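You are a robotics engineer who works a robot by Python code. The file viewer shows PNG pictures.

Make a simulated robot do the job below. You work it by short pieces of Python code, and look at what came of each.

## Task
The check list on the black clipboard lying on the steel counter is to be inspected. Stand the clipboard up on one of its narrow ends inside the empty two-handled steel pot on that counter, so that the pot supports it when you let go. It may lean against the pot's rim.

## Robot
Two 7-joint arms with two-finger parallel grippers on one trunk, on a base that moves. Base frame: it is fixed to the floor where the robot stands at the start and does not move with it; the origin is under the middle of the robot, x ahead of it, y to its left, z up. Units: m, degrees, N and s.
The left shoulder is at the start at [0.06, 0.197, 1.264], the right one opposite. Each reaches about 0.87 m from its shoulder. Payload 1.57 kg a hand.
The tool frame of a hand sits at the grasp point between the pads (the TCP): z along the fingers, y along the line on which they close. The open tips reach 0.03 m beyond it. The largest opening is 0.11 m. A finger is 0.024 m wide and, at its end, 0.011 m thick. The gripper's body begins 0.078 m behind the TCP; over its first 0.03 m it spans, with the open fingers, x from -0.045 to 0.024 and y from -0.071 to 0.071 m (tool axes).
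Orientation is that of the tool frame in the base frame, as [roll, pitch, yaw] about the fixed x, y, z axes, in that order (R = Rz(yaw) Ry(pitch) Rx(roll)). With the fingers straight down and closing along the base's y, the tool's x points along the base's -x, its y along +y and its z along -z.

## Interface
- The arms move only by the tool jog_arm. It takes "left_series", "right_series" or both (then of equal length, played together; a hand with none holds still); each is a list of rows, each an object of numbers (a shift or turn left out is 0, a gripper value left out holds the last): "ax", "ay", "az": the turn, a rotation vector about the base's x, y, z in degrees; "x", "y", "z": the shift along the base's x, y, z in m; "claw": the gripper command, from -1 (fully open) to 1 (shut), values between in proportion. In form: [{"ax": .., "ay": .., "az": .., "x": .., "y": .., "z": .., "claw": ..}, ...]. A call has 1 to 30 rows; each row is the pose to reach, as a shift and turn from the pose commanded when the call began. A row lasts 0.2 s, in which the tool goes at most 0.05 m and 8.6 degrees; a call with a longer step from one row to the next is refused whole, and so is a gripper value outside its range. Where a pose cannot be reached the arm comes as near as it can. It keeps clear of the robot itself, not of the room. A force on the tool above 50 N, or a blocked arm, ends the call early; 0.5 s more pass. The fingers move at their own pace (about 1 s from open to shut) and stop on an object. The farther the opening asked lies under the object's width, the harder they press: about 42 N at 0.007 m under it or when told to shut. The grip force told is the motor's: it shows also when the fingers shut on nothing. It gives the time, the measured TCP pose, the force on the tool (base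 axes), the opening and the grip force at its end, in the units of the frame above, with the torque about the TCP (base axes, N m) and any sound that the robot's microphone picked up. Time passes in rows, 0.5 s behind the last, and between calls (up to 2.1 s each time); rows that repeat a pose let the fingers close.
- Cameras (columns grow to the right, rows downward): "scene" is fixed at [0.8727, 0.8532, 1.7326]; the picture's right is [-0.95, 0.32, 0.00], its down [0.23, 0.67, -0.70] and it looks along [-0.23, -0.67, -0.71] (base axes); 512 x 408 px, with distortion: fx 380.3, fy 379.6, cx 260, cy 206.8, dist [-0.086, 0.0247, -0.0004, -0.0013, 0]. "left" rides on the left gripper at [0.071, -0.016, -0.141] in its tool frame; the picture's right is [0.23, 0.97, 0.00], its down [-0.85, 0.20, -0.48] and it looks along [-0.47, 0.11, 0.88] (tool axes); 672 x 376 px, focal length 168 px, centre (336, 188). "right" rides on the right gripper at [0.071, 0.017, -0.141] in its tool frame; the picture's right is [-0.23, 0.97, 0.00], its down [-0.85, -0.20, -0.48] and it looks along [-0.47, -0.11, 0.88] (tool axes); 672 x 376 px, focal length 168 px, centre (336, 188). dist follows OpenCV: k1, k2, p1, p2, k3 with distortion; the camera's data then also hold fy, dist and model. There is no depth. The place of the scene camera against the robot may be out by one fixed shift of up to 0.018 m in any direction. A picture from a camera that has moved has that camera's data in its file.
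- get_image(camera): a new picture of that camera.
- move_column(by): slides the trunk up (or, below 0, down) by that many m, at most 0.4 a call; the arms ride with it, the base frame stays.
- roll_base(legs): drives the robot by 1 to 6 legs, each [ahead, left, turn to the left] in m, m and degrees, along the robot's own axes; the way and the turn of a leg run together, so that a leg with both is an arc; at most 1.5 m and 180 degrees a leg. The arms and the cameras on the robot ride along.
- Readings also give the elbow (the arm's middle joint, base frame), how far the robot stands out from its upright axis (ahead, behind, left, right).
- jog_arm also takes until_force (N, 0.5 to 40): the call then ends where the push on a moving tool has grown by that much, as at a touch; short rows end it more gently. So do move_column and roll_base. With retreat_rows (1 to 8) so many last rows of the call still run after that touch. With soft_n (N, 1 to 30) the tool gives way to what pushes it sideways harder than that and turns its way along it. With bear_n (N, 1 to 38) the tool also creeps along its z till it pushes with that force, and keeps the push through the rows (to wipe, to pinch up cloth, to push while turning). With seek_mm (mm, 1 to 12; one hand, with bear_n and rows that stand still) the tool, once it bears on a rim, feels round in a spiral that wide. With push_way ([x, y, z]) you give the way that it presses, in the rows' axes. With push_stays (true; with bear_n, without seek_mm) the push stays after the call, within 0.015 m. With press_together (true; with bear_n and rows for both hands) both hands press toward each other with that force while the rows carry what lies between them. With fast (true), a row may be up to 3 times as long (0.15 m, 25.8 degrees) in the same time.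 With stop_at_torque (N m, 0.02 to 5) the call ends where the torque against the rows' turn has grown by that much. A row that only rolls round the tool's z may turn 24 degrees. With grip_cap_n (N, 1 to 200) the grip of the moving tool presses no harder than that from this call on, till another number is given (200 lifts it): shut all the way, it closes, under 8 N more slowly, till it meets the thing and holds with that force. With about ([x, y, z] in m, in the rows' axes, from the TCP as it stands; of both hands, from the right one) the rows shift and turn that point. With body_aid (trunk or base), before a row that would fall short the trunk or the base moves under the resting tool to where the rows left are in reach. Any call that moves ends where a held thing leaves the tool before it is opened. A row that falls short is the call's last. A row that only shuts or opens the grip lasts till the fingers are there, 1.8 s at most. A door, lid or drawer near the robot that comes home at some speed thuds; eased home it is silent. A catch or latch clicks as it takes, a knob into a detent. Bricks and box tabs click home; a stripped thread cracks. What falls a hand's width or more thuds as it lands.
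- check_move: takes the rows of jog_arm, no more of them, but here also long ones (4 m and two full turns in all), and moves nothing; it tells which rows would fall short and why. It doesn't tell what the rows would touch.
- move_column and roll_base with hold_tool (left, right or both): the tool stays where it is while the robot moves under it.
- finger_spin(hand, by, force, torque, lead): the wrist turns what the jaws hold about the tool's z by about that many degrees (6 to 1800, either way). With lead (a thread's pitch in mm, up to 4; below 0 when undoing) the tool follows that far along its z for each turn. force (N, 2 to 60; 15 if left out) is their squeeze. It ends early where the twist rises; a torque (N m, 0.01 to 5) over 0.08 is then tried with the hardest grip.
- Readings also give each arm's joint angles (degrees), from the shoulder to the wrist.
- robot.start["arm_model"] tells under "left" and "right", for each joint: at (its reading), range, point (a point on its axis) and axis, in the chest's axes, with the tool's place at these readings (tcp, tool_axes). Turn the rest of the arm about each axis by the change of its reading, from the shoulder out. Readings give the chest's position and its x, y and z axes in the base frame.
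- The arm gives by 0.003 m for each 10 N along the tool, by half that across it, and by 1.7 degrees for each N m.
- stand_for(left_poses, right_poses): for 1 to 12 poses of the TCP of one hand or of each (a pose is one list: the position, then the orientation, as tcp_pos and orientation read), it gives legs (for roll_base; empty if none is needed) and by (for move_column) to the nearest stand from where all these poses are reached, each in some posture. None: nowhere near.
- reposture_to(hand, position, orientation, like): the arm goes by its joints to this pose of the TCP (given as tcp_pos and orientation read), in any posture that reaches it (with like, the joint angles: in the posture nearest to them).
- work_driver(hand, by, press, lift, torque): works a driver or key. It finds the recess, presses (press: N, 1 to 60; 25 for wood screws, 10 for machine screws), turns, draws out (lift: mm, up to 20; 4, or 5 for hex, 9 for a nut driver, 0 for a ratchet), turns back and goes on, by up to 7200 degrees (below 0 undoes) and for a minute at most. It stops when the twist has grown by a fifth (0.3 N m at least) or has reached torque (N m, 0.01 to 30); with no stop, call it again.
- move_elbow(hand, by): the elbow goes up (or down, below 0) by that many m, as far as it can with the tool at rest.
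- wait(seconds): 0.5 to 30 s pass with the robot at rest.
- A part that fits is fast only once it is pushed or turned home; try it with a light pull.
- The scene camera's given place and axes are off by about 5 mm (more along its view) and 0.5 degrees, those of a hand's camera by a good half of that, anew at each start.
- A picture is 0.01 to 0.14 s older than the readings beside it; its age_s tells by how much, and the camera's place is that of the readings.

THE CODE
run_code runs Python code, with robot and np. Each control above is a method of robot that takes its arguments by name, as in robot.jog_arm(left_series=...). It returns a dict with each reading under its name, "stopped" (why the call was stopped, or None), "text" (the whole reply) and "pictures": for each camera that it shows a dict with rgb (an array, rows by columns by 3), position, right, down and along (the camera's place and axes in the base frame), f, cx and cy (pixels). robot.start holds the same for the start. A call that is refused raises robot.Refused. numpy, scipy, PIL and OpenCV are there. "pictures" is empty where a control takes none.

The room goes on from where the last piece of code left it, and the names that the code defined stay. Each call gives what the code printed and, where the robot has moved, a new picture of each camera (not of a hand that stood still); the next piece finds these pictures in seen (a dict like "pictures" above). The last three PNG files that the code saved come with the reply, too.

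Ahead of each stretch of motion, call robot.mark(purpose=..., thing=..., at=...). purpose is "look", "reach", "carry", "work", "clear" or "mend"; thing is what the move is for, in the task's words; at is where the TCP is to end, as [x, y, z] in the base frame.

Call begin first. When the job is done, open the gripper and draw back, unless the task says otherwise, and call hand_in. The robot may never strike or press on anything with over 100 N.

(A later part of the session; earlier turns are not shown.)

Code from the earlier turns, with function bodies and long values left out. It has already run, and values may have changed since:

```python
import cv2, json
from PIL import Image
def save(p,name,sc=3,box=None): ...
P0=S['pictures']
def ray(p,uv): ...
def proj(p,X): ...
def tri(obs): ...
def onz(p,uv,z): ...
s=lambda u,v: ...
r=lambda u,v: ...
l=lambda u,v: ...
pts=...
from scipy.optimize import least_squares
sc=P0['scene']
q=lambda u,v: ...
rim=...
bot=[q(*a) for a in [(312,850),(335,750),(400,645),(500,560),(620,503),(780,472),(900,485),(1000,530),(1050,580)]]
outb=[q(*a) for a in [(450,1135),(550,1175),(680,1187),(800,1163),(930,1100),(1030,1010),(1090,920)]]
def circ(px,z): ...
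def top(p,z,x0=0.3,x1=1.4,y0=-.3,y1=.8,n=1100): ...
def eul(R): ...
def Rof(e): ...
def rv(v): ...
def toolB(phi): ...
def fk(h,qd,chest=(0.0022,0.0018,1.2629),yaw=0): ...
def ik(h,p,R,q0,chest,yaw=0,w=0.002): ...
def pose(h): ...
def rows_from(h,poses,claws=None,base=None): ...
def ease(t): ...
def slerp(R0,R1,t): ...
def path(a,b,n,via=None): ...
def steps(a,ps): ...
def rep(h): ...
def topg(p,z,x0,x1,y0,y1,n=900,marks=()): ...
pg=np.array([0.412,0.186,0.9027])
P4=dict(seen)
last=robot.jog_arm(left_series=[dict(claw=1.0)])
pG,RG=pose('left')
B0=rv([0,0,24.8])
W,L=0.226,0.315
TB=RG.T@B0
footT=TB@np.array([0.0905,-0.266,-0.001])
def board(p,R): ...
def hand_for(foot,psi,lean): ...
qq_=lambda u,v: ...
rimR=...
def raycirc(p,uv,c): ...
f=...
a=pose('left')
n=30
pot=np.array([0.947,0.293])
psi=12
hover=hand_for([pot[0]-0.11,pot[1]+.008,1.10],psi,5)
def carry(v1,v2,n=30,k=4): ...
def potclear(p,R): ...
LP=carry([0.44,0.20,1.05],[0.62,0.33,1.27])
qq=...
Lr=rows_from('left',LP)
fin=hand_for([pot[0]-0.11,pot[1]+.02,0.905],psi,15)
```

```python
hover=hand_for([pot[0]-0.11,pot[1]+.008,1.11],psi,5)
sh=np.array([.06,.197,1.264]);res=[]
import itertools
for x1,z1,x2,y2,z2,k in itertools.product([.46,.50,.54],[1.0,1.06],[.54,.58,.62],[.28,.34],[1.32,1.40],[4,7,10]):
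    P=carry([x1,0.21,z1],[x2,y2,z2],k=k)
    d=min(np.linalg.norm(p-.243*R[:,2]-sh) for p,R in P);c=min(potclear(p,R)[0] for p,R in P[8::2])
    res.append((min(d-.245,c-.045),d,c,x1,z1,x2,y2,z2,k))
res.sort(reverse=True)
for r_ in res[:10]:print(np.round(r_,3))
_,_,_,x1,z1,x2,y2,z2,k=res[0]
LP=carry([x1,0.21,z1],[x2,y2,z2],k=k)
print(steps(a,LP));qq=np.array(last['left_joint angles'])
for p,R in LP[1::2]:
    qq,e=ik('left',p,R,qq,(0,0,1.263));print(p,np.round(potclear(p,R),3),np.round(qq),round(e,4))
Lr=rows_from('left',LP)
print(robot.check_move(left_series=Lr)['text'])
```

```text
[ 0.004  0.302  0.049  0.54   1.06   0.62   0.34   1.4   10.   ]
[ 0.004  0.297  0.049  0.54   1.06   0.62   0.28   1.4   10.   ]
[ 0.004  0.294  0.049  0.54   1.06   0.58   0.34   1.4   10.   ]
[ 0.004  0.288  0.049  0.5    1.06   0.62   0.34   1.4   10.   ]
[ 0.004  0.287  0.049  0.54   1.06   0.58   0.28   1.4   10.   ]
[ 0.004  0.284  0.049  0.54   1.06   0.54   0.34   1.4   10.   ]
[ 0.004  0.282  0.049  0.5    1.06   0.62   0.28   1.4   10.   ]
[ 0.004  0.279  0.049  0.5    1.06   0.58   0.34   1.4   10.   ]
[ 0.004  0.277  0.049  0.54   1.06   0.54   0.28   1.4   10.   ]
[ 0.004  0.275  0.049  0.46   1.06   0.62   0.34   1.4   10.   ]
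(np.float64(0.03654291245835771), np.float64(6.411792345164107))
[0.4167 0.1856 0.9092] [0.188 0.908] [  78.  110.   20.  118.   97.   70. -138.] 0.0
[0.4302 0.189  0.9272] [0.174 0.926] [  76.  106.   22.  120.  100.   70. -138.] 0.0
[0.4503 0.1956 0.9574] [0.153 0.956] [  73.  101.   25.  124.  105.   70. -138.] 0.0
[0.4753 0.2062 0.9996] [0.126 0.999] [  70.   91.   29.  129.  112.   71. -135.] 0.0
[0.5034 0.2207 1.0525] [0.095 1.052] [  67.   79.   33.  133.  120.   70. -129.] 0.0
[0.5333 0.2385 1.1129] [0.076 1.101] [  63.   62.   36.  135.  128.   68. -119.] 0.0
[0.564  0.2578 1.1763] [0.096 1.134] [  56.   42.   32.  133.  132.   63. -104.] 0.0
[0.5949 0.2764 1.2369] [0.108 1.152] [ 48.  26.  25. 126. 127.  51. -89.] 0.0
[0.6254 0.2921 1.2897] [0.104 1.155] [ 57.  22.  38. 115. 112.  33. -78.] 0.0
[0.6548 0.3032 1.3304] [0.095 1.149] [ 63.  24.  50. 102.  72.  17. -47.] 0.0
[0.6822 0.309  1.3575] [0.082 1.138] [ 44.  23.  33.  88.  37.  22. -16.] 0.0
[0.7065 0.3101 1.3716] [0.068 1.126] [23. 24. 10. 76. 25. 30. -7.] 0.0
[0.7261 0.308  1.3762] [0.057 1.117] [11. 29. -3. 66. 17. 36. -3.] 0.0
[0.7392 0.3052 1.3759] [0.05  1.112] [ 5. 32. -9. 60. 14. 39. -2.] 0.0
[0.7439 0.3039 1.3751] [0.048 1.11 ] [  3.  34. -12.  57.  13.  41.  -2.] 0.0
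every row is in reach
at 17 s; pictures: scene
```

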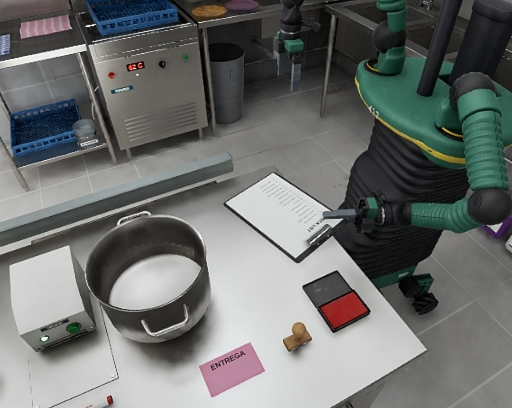

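```python
LP=carry([0.435,0.20,1.06],[0.62,0.34,1.40],k=9)
Lr=rows_from('left',LP)
print(min(potclear(p,R)[0] for p,R in LP),steps(a,LP),[p for p,R in LP[:4]])
c=robot.check_move(left_series=Lr)['text'];print(c)
if c.startswith('every row'):
    robot.mark(purpose='carry',thing='clipboard',at=hover[0].tolist())
    last=robot.jog_arm(left_series=Lr);rep('left')
```

```text
0.04800000000000004 (np.float64(0.03770938883479976), np.float64(6.122260813449695)) [array([0.412 , 0.1848, 0.9046]), array([0.4128, 0.1852, 0.9092]), array([0.4141, 0.1862, 0.9167]), array([0.4163, 0.1877, 0.9272])]
every row is in reach
None {'clock': 23.9, 'left_tcp_pos': [0.7456, 0.3035, 1.3748], 'left_orientation': [-172.3, 48.7, -162.4], 'left_force': [-0.8, 0.8, -2.7], 'left_moment': [-0.04, 0.22, 0.0], 'left_width': 0.0039, 'left_grip_force': 41.7, 'left_joint angles': [12.3, 32.2, 5.1, 59.0, -2.0, 39.6, 5.8], 'left_elbow': [0.2533, 0.2381, 1.5081], 'chest position': [0.0037, 0.0007, 1.2626]}
at 24 s; pictures: scene, left
```

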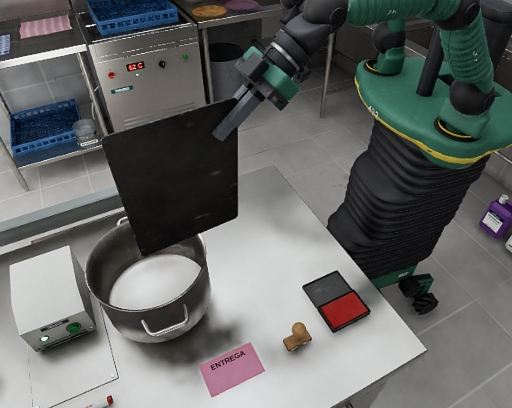

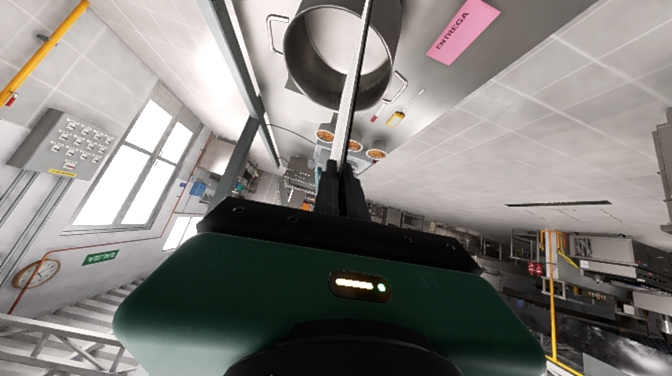

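```python
P5=dict(seen)
def ring(c,z,r):
    th=np.linspace(0,2*np.pi,90);return np.stack([c[0]+r*np.cos(th),c[1]+r*np.sin(th),z+0*th],1)
def over(p,name,polys,scl,box):
    im=cv2.resize(np.ascontiguousarray(p['rgb'][box[1]:box[3],box[0]:box[2]]),None,fx=scl,fy=scl,interpolation=cv2.INTER_CUBIC)
    for P in polys:
        uv=(proj(p,P)-np.array(box[:2])+.5)*scl-.5
        cv2.polylines(im,[uv.round().astype(np.int32)],True,(255,0,0),1)
    Image.fromarray(im).save(name)
b=board(*pose('left'));print(b)
over(P5['scene'],'a.png',[b,ring(pot,1.06,.131)],5,(60,80,280,350))
over(P5['left'],'b.png',[b,ring(pot,1.06,.131)],8,(260,0,420,130))
```

```text
[[0.729  0.2766 1.1097]
 [0.9501 0.3231 1.1103]
 [0.9435 0.3506 1.424 ]
 [0.7223 0.3041 1.4235]]
at 24 s; pictures: a.png, b.png
```

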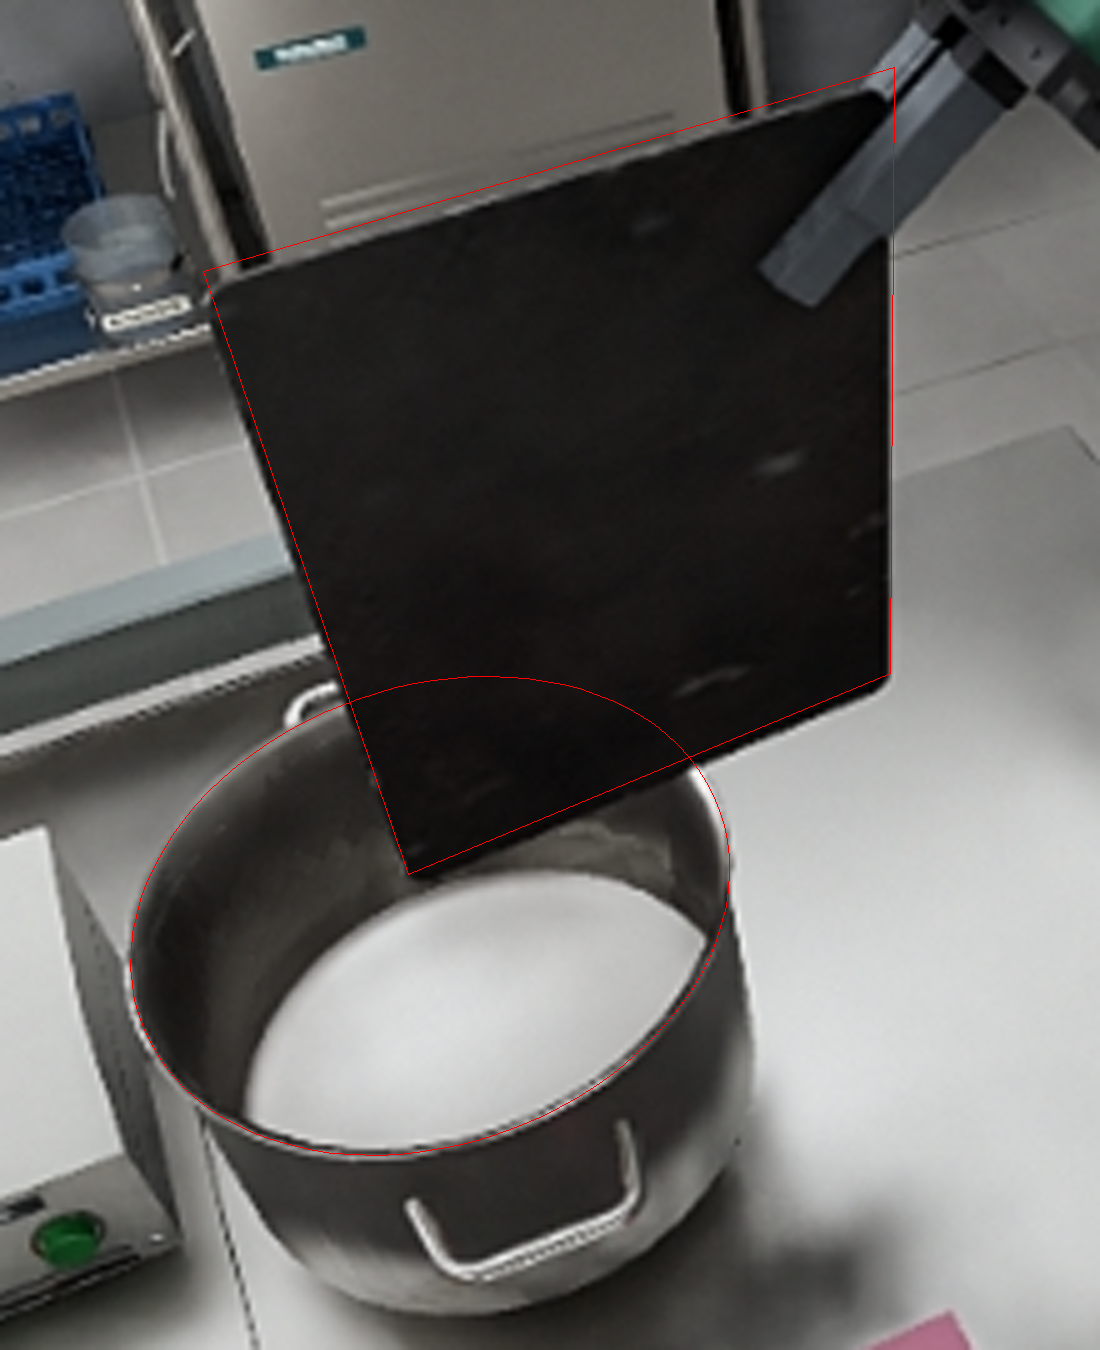

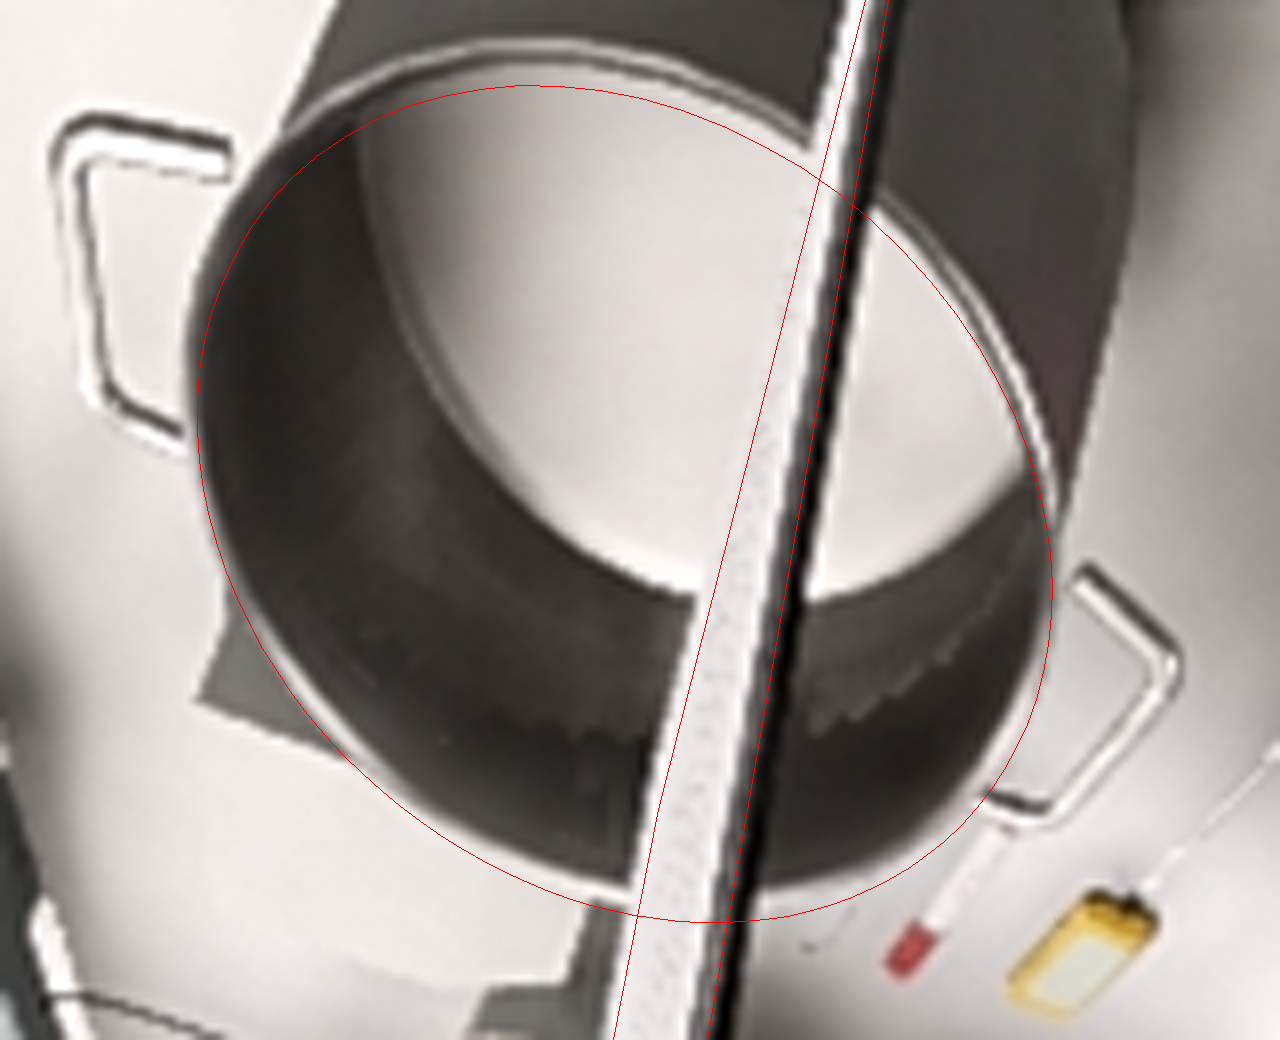

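```python
ql=lambda u,v:((u+.5)/8-.5+260,(v+.5)/8-.5)
rimL=[ql(*a_) for a_ in [(290,130),(400,65),(520,44),(640,58),(780,122),(900,208),(985,325),(1045,470),(1052,600),(1010,735),(920,845),(790,897),(600,892),(450,835),(320,715),(225,545),(187,380),(210,240)]]
qs=lambda u,v:((u+.5)/5-.5+60,(v+.5)/5-.5+80)
edges5={0:[qs(470,866),qs(600,811),qs(760,742),qs(860,699)],1:[qs(220,350),qs(292,560),qs(325,655),qs(392,845)],2:[qs(240,283),qs(450,219),qs(700,143),qs(840,100)],3:[qs(890,280),qs(890,450),qs(889,650)]}
qb=lambda u,v:tuple(proj(sc,[0.77-v*.0005006,0.33-u*.0005006,.902])[0])
edges3={0:[qb(640,168),qb(785,480)],1:[qb(560,126),qb(90,347)],2:[qb(55,420),qb(140,615)],3:[qb(760,537),qb(340,738)]}
def adj(p,d,tool=False):
    q_=dict(p);A=np.stack([p['right'],p['down'],p['along']],1)
    A2=A@rv(d[3:]);q_['position']=np.array(p['position'])+A@d[:3]
    q_['right'],q_['down'],q_['along']=A2.T;return q_
def circres(p,uvs,c,z,r_):
    out=[]
    for uv in uvs:
        X=onz(p,uv,z);d=X[:2]-c;th=np.arctan2(d[1],d[0])
        A,B=proj(p,np.array([[c[0]+r_*np.cos(t),c[1]+r_*np.sin(t),z] for t in (th-.01,th+.01)]))
        e=(B-A)/np.linalg.norm(B-A);w=np.array(uv)-A;out.append(e[0]*w[1]-e[1]*w[0])
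    return out
def edgeres(p,E,b):
    out=[]
    for k_,uvs in E.items():
        o=np.array(p['position']);nn=np.cross(b[k_]-o,b[(k_+1)%4]-o);nn/=np.linalg.norm(nn)
        out+=[ray(p,uv)[1]@nn*p['f'] for uv in uvs]
    return out
pose5=pose('left')
def brd(ps,w,l_,du,dv):
    B=ps[1]@TB;f_=ps[0]+ps[1]@footT+B@[du,dv,0]
    return np.array([f_+B@a_ for a_ in [(-w/2,0,0),(w/2,0,0),(w/2,l_,0),(-w/2,l_,0)]])
def F(x):
    ds,dr,dl=x[:6],x[6:12],x[12:18];c=x[18:20];z,r_=x[20:22];w,l_,du,dv=x[22:26];rb,ro=x[26:28]
    cs=adj(sc,ds);m={id(P0['scene']):cs,id(P0['right']):adj(P0['right'],dr),id(P0['left']):adj(P0['left'],dl)}
    out=[]
    for k_,o in pts.items():
        ob=[(m[id(p)],uv) for p,uv in o];X=tri(ob)[0]
        for p,uv in ob: out+=list((proj(p,X)[0]-uv)/.7)
        if k_[:3] in('pin','ctr'): out.append((X[2]-.9)/.002)
    out+=list(np.array(circres(cs,rim,c,z,r_)+circres(adj(P4['right'],dr),rimR,c,z,r_)+circres(adj(P5['left'],dl),rimL,c,z,r_)+circres(cs,bot,c,.904,rb)+circres(cs,outb,c,.902,ro))/.5)
    out+=list(np.array(edgeres(cs,edges5,brd(pose5,w,l_,du,dv))+edgeres(cs,edges3,brd((pG,RG),w,l_,du,dv)))/.7)
    out+=list(ds/[.008,.008,.01,.5,.5,.5])+list(dr/[.003,.003,.004,.3,.3,.3])+list(dl/[.003,.003,.004,.3,.3,.3])+[du/.003,dv/.003]
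    return np.array(out)
x0=np.r_[np.zeros(18),pot,1.06,.131,W,L,0,0,.127,.127]
o=least_squares(F,x0,x_scale=np.r_[([.005]*3+[.4]*3)*3,[.003]*10],diff_step=None)
print(o.x[:18].reshape(3,6),o.x[18:],np.sqrt(np.mean(o.fun**2)));print(np.sqrt(np.diag(np.linalg.inv(o.jac.T@o.jac)))[18:])
FIT=o.x
```

```text
[[ 0.0035 -0.0045 -0.0039 -0.0609  0.033   0.1393]
 [-0.0032  0.0023 -0.001   0.3498 -0.1013  0.0559]
 [-0.0013  0.002  -0.0018 -0.2002 -0.0268  0.0296]] [ 0.945   0.289   1.0591  0.1321  0.2286  0.3192 -0.0022 -0.0067  0.1305
  0.1273] 0.6236028785247889
[0.0019 0.0013 0.0008 0.0004 0.0013 0.0015 0.0018 0.0013 0.0008 0.0008]
at 24 s; pictures: none, as the robot has not moved
```

```python
pot=FIT[18:20].copy();W,L=0.228,0.318
footT=TB@np.array([0.0905-0.002,-0.266-0.005,-0.001])
robot.mark(purpose='carry',thing='clipboard',at=(pose('left')[0]+[0.1,0,0]).tolist())
last=robot.roll_base(legs=[[0.10,0,0]]);rep('left');print(last['robot x, y, heading']);print(board(*pose('left')))
```

```text
None {'clock': 25.7, 'left_tcp_pos': [0.8452, 0.3039, 1.376], 'left_orientation': [-172.3, 48.7, -162.4], 'left_force': [-0.4, -0.1, -2.6], 'left_moment': [-0.04, 0.2, -0.03], 'left_width': 0.0039, 'left_grip_force': 41.9, 'left_joint angles': [12.4, 32.0, 5.1, 59.3, -2.0, 39.5, 5.7], 'left_elbow': [0.3522, 0.2373, 1.5113], 'chest position': [0.1048, 0.0014, 1.2625]}
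[0.1026, -0.0017, -0.0]
[[0.8257 0.276  1.1059]
 [1.0489 0.3229 1.1065]
 [1.0422 0.3507 1.4233]
 [0.8191 0.3037 1.4227]]
at 26 s; pictures: scene, right, left
```

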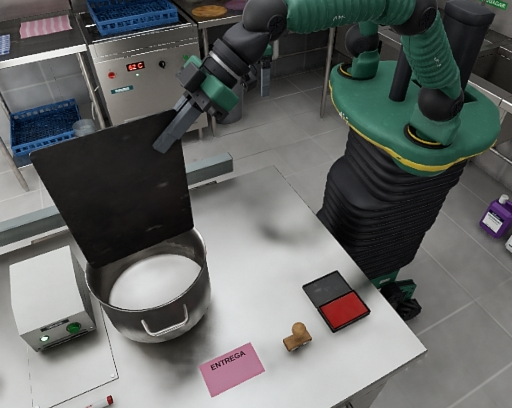

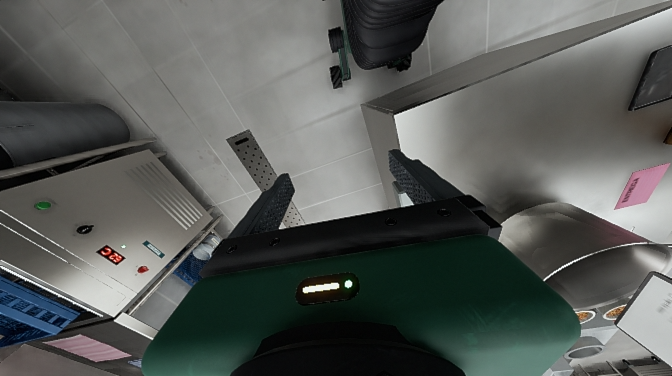

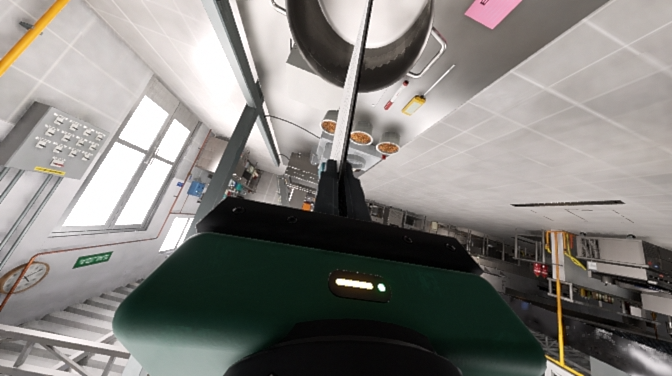

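```python
P6=dict(seen);b=board(*pose('left'))
over(adj(P6['scene'],FIT[:6]),'a.png',[b,ring(pot,1.059,.132)],4,(10,80,260,350))
over(adj(P6['left'],FIT[12:18]),'b.png',[b,ring(pot,1.059,.132)],6,(260,0,460,130))
over(adj(P6['right'],FIT[6:12]),'c.png',[b,ring(pot,1.059,.132)],5,(480,180,672,376))
side=rv([0,0,psi])@[0,1,0];f0=(b[0]+b[1])/2
f1=np.r_[pot,0.92]+0.018*side
n=18;LP=[]
for i in range(1,n+1):
    t=ease(i/n);txy=ease(i/7)
    f_=np.r_[f0[:2]+(f1-f0)[:2]*txy,f0[2]+(f1[2]-f0[2])*t]
    LP.append(hand_for(f_,psi,5+3*t))
Lr=rows_from('left',LP);print(Lr[0],Lr[-1])
print(robot.check_move(left_series=Lr+rows_from('left',[hand_for(f1-[0,0,.02],psi,18)]))['text'])
```

```text
{'x': 0.0010224436951941085, 'y': -0.00021160882621584776, 'z': -0.001377798979546263, 'ax': 0.08822884911620624, 'ay': 0.1726742202172115, 'az': 0.12057503162734465} {'x': 0.0018301091135070058, 'y': 0.02022916937299374, 'z': -0.18749818027007437, 'ax': -2.8206898966113854, 'ay': -0.44247314403553095, 'az': 0.11664046626632983}
every row is in reach
at 26 s; pictures: scene, a.png, b.png, c.png
```

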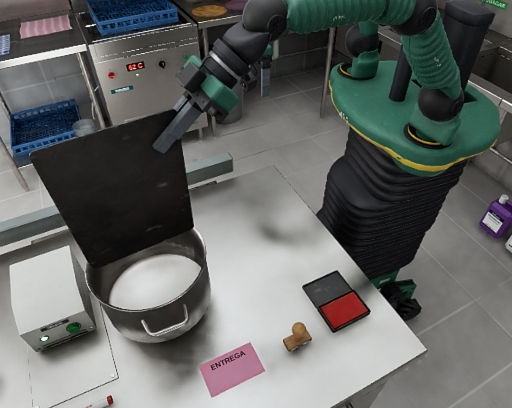

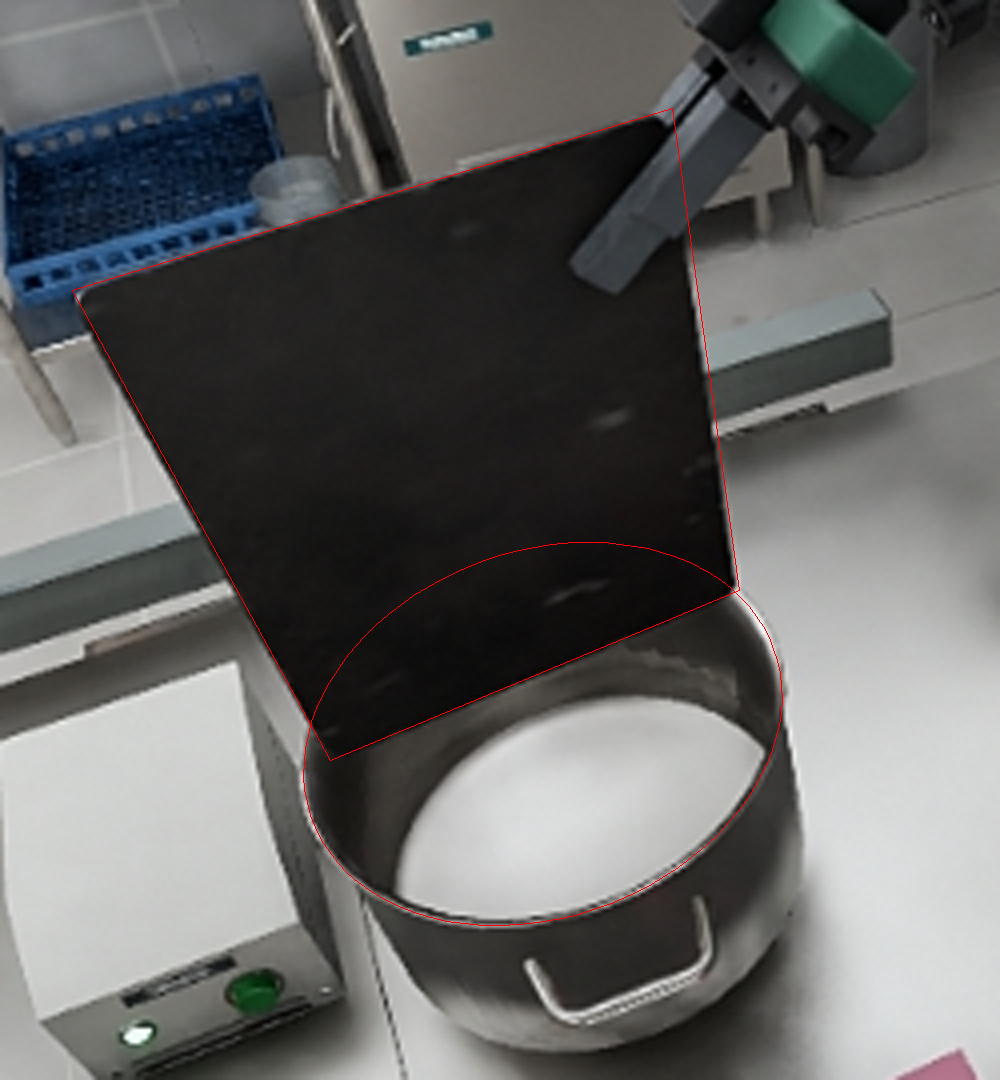

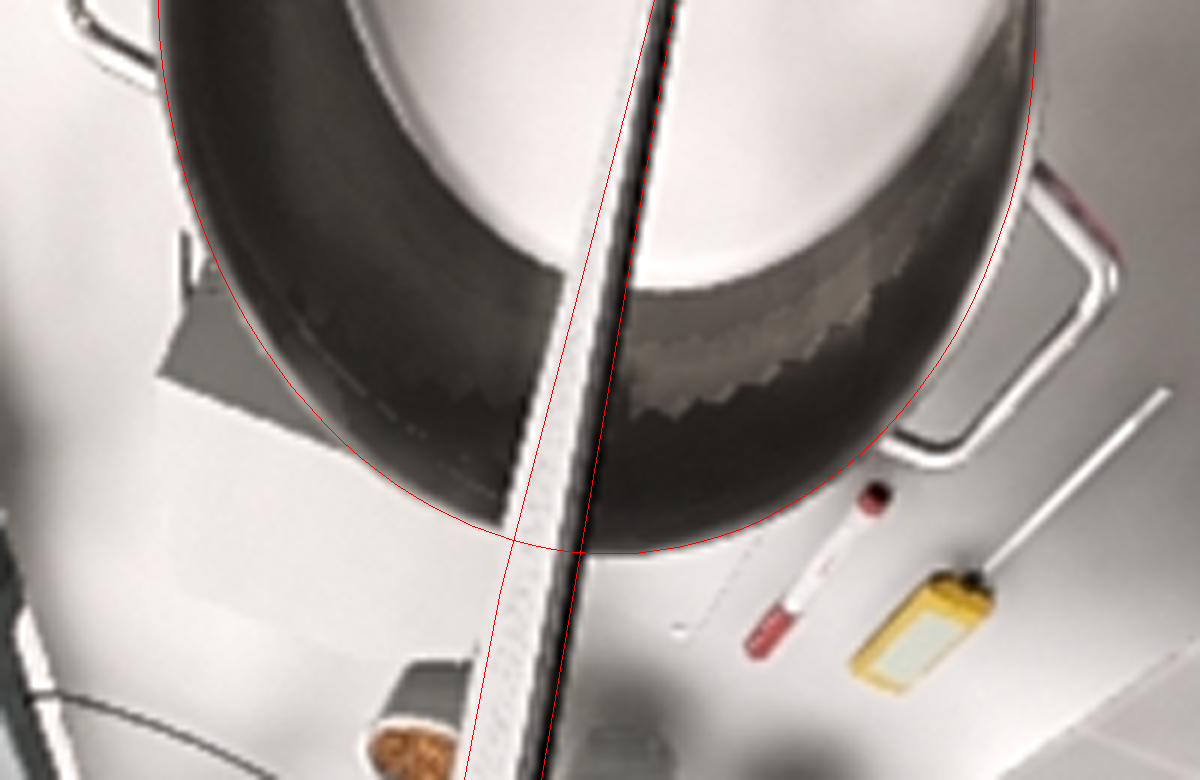

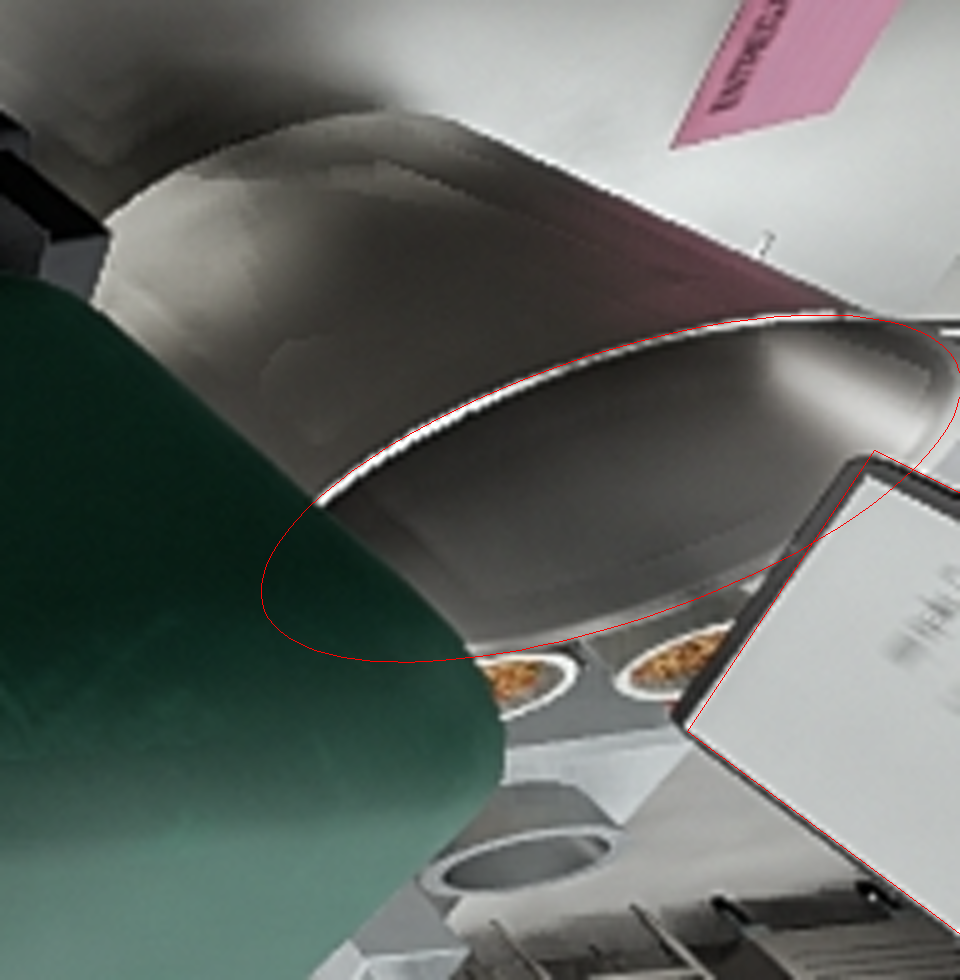

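```python
robot.mark(purpose='carry',thing='clipboard',at=hand_for(f1-[0,0,.016],psi,8)[0].tolist())
last=robot.jog_arm(left_series=Lr);rep('left')
if last['stopped'] is None and np.linalg.norm(np.array(last['left_force'])-[0,0,-2.6])<2:
    last=robot.jog_arm(left_series=[dict(z=-z) for z in [.003,.006,.008,.0095,.011,.012,.013,.014,.015,.016,.017,.018,.019,.02,.021,.022]],until_force=2.2);rep('left')
print(board(*pose('left')))
```

```text
None {'clock': 29.7, 'left_tcp_pos': [0.8477, 0.324, 1.1872], 'left_orientation': [-168.0, 48.1, -159.3], 'left_force': [0.3, 0.7, -2.9], 'left_moment': [-0.04, 0.24, 0.01], 'left_width': 0.0039, 'left_grip_force': 42.2, 'left_joint angles': [19.5, 40.6, 10.7, 80.8, 1.7, 10.1, -0.6], 'left_elbow': [0.3789, 0.2669, 1.4752], 'chest position': [0.1052, 0.0015, 1.2625]}
stopped in row 10 (left hand): the force on the tool changed by as much as was asked; the commanded pose now lies on the row's line, as far along as the tool got {'clock': 32.2, 'left_tcp_pos': [0.8454, 0.3239, 1.1756], 'left_orientation': [-167.9, 48.4, -159.1], 'left_force': [-0.7, -0.7, 0.0], 'left_moment': [-0.03, 0.07, 0.0], 'left_width': 0.0039, 'left_grip_force': 41.7, 'left_joint angles': [19.9, 41.7, 11.1, 81.9, 1.6, 7.7, -1.0], 'left_elbow': [0.3818, 0.2706, 1.4729], 'chest position': [0.1047, 0.0013, 1.2625]}
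[[0.8291 0.2826 0.907 ]
 [1.0522 0.3296 0.908 ]
 [1.0418 0.373  1.2228]
 [0.8187 0.326  1.2219]]
at 32 s; pictures: scene, left
```

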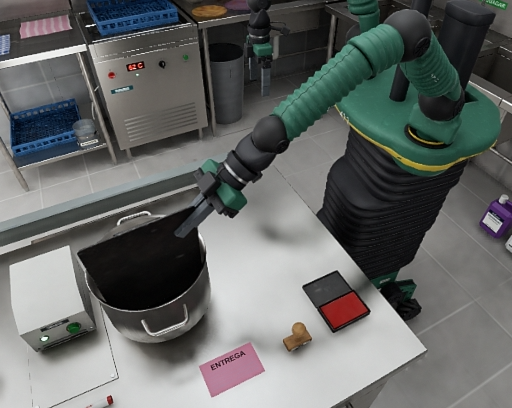

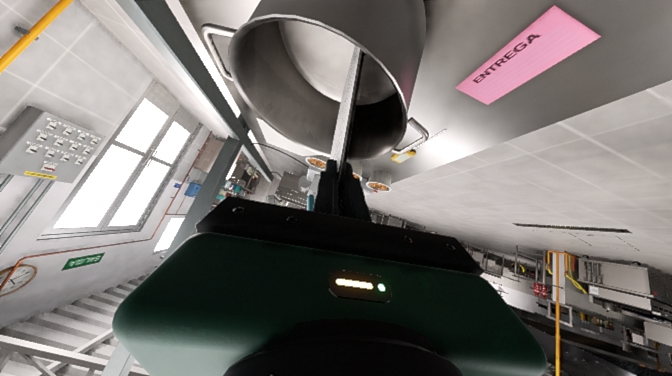

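```python
p_,R_=pose('left');b=board(p_,R_);fc=(b[0]+b[1])/2;ax_=rv([0,0,psi])@[1,0,0]
LP=[]
for d in [.6,1.6,2.8,4,5,5.7,6.2,6.6,7.0,7.4,7.8]:
    Q=rv(-d*ax_);LP.append((fc+Q@(p_-fc),Q@R_))
robot.mark(purpose='carry',thing='clipboard',at=LP[-1][0].tolist())
last=robot.jog_arm(left_series=rows_from('left',LP),until_force=2.2);rep('left')
b=board(*pose('left'));print(b)
for i,j in [(0,3),(1,2)]:
    X=b[i]+(b[j]-b[i])*(1.059-b[i][2])/(b[j][2]-b[i][2]);print(np.linalg.norm(X[:2]-pot),np.degrees(np.arccos((b[j]-b[i])[2]/L)))
```

```text
stopped in row 5 (left hand): the force on the tool changed by as much as was asked; the commanded pose now lies on the row's line, as far along as the tool got {'clock': 33.9, 'left_tcp_pos': [0.8429, 0.3404, 1.1722], 'left_orientation': [-162.5, 47.7, -155.0], 'left_force': [0.3, -0.3, -2.0], 'left_moment': [0.02, -0.01, 0.11], 'left_width': 0.0039, 'left_grip_force': 41.8, 'left_joint angles': [28.3, 43.2, 19.7, 81.7, 2.3, 8.0, -4.7], 'left_elbow': [0.3752, 0.2979, 1.4666], 'chest position': [0.1053, 0.0014, 1.2625]}
[[0.8303 0.2823 0.9066]
 [1.0533 0.3296 0.9075]
 [1.0386 0.3927 1.2188]
 [0.8156 0.3454 1.2179]]
0.12427557654637728 11.75392116662629
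0.12379971056399396 11.75392116662629
at 34 s; pictures: scene, left
```

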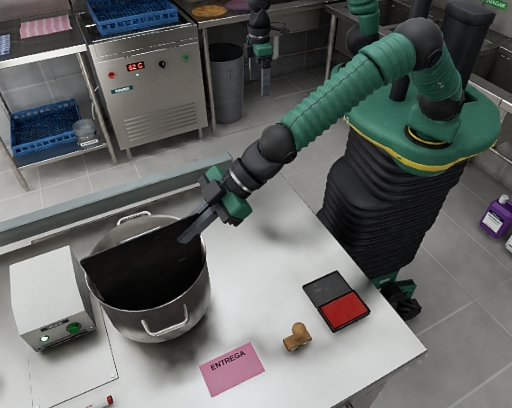

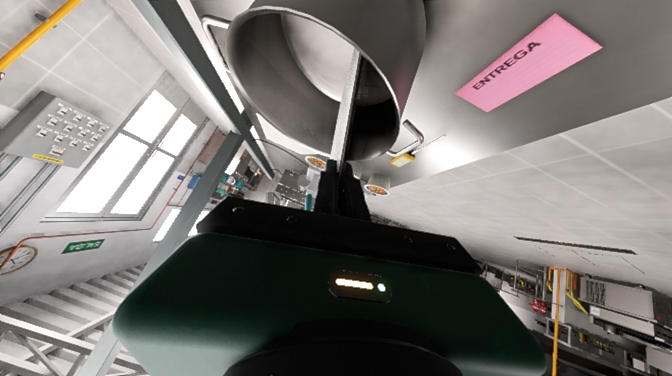

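```python
P7=dict(seen)
save(P7['left'],'a.png',14,(320,10,410,90))
over(adj(P7['scene'],FIT[:6]),'b.png',[b,ring(pot,1.059,.132)],7,(65,190,235,350))
rr=robot.get_image(camera='right');print(rr.get('left_force'),rr.get('left_moment'))
save(rr['pictures']['right'],'c.png',6,(500,190,672,340))
```

```text
None None
at 34 s; pictures: a.png, b.png, c.png
```

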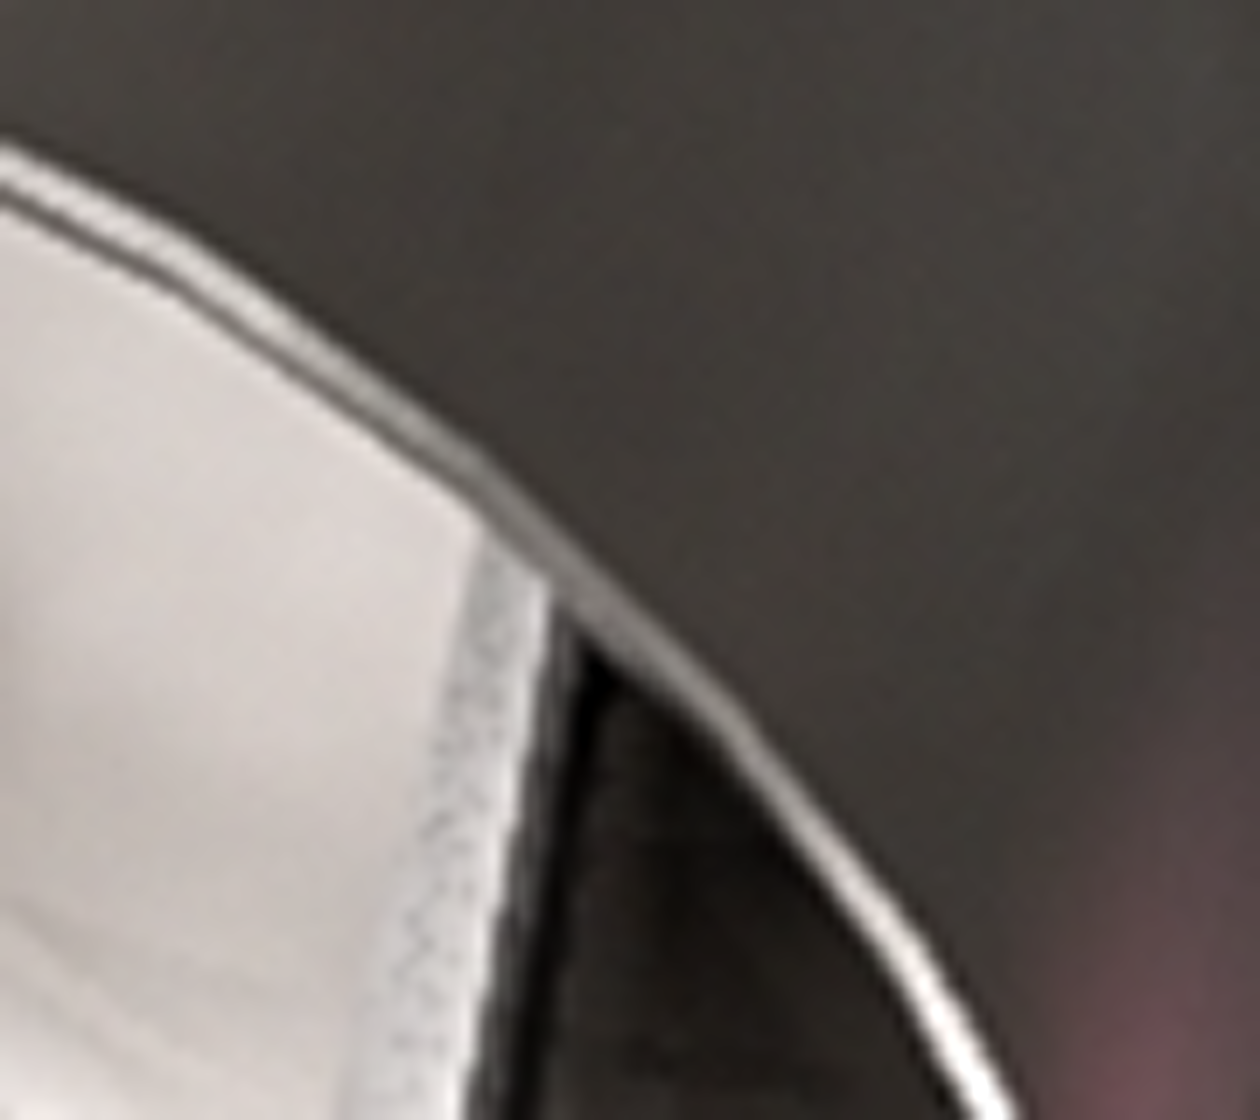

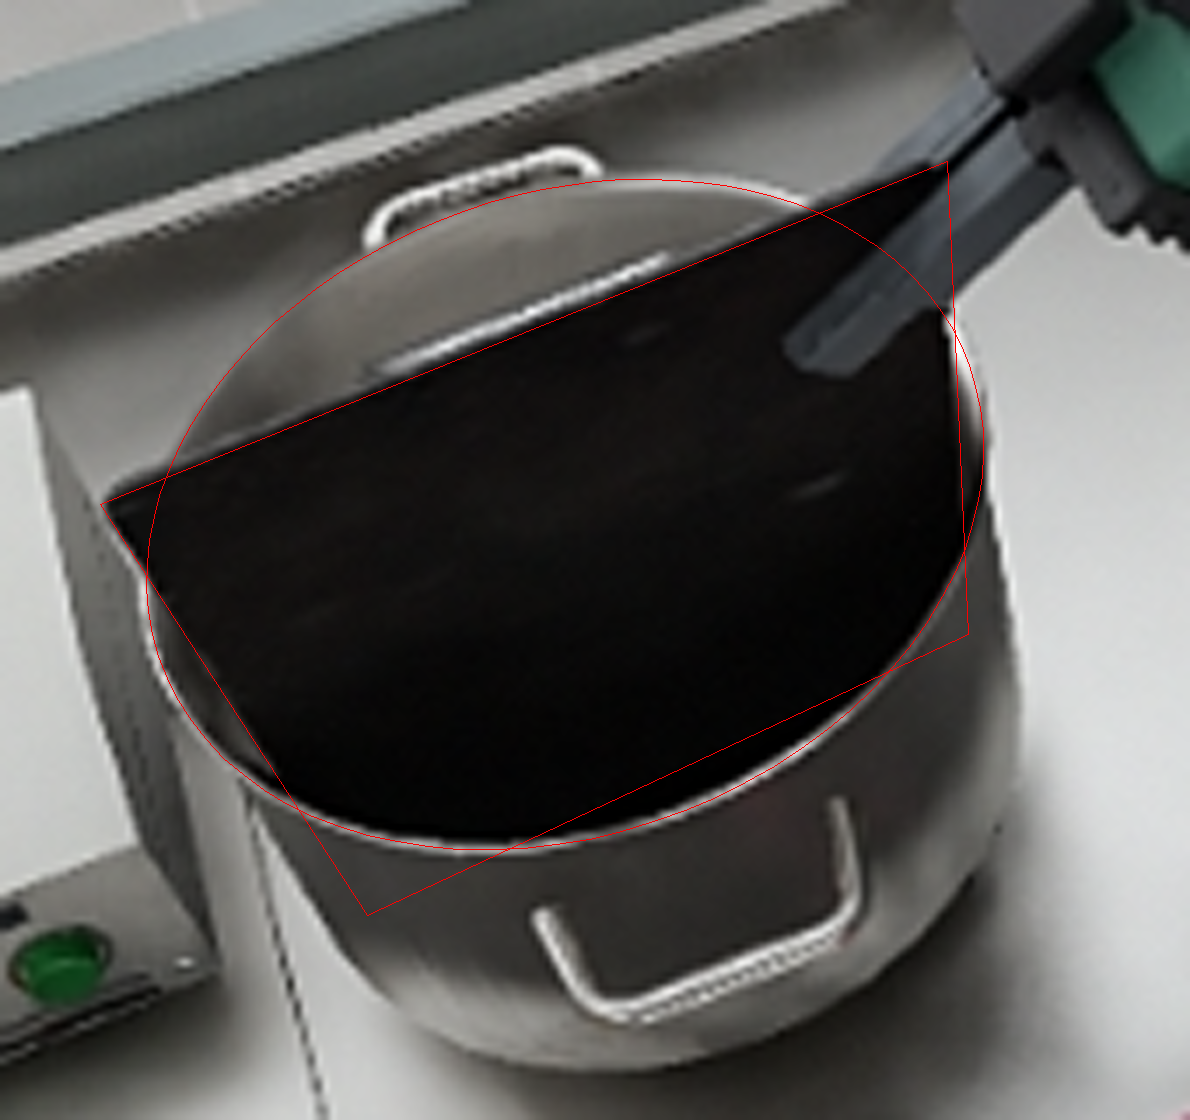

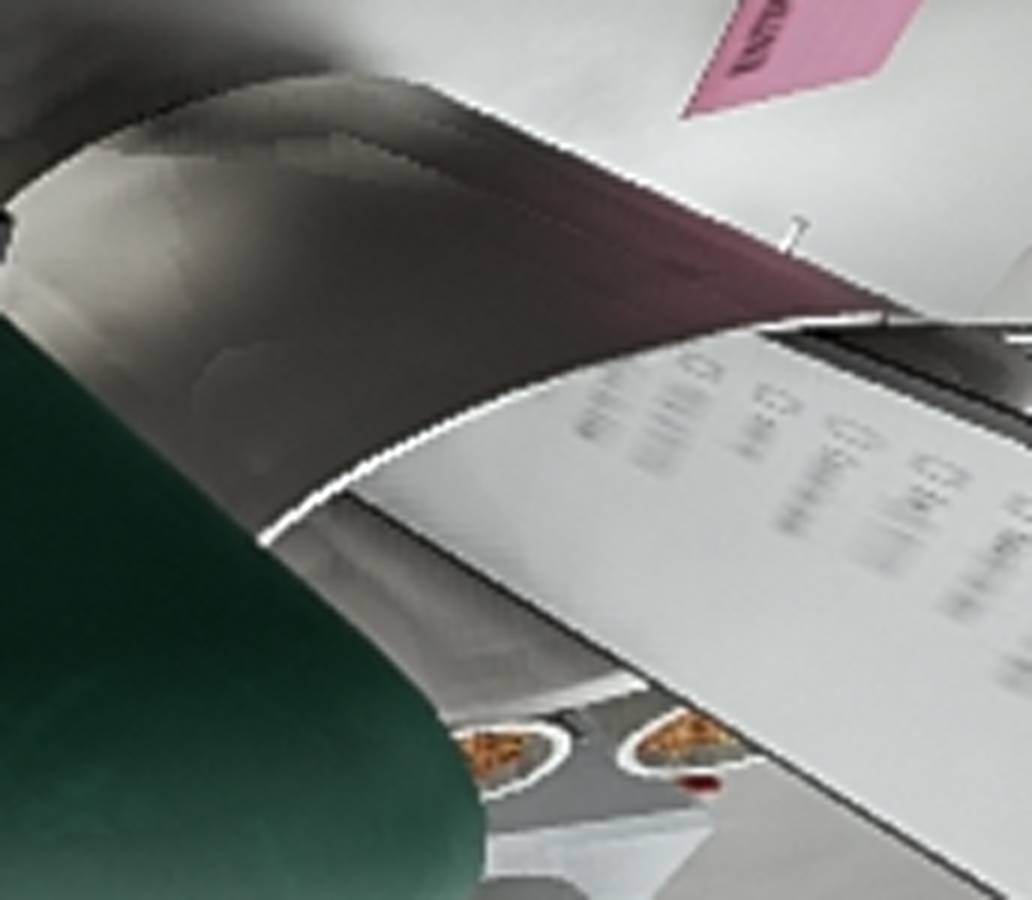

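```python
robot.mark(purpose='clear',thing='clipboard',at=pose('left')[0].tolist())
last=robot.jog_arm(left_series=[dict(claw=c_) for c_ in [.75,.6,.45,.3,.1,-.15,-.45]]);rep('left');print(last['text'][-300:])
```

```text
None {'clock': 37.0, 'left_tcp_pos': [0.8424, 0.3401, 1.1717], 'left_orientation': [-162.3, 47.3, -154.8], 'left_force': [-0.2, 0.1, 1.0], 'left_mean force': [-0.06, 0.12, -0.3], 'left_moment': [-0.01, 0.0, 0.04], 'left_width': 0.0802, 'left_grip_force': 0.0, 'left_joint angles': [28.4, 43.4, 19.8, 81.5, 2.4, 8.5, -4.6], 'left_elbow': [0.376, 0.2989, 1.4661], 'chest position': [0.1047, 0.0015, 1.2625]}
 the tool's z of: [230.0, -230.0]
trunk travel left (down, up): [-0.759, 0.231]
robot x, y, heading: [0.1025, -0.0017, -0.0]
stands out: [0.782, 0.296, 0.399, 0.309]
chest position: [0.1047, 0.0015, 1.2625]
chest axes: [[1.0, 0.0, -0.0023], [0.0, 1.0, -0.0005], [0.0023, 0.0005, 1.0]]
stops so far: 1
at 37 s; pictures: scene, left
```

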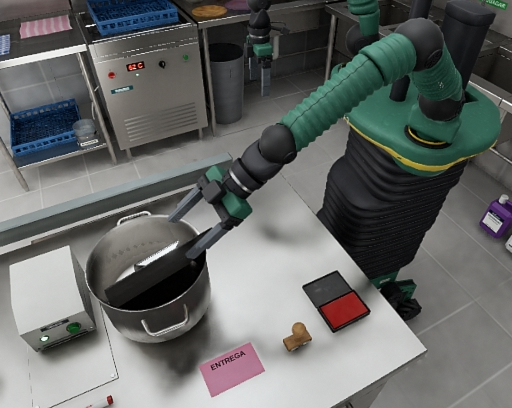

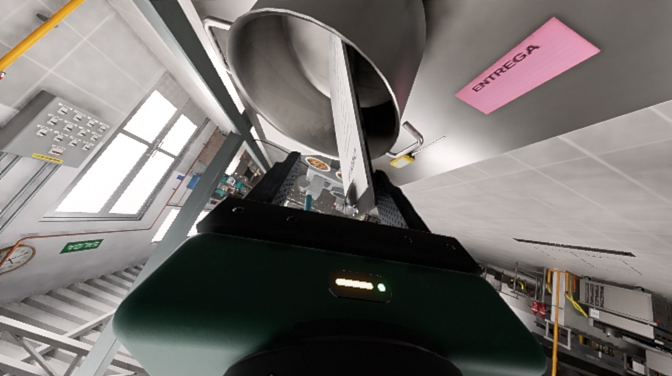

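```python
P8=dict(seen);P8['right']=robot.get_image(camera='right')['pictures']['right']
save(P8['left'],'a.png',5,(215,0,445,235))
save(P8['scene'],'b.png',7,(65,190,235,350))
save(P8['right'],'c.png',6,(500,190,672,376))
```

```text
at 37 s; pictures: a.png, b.png, c.png
```

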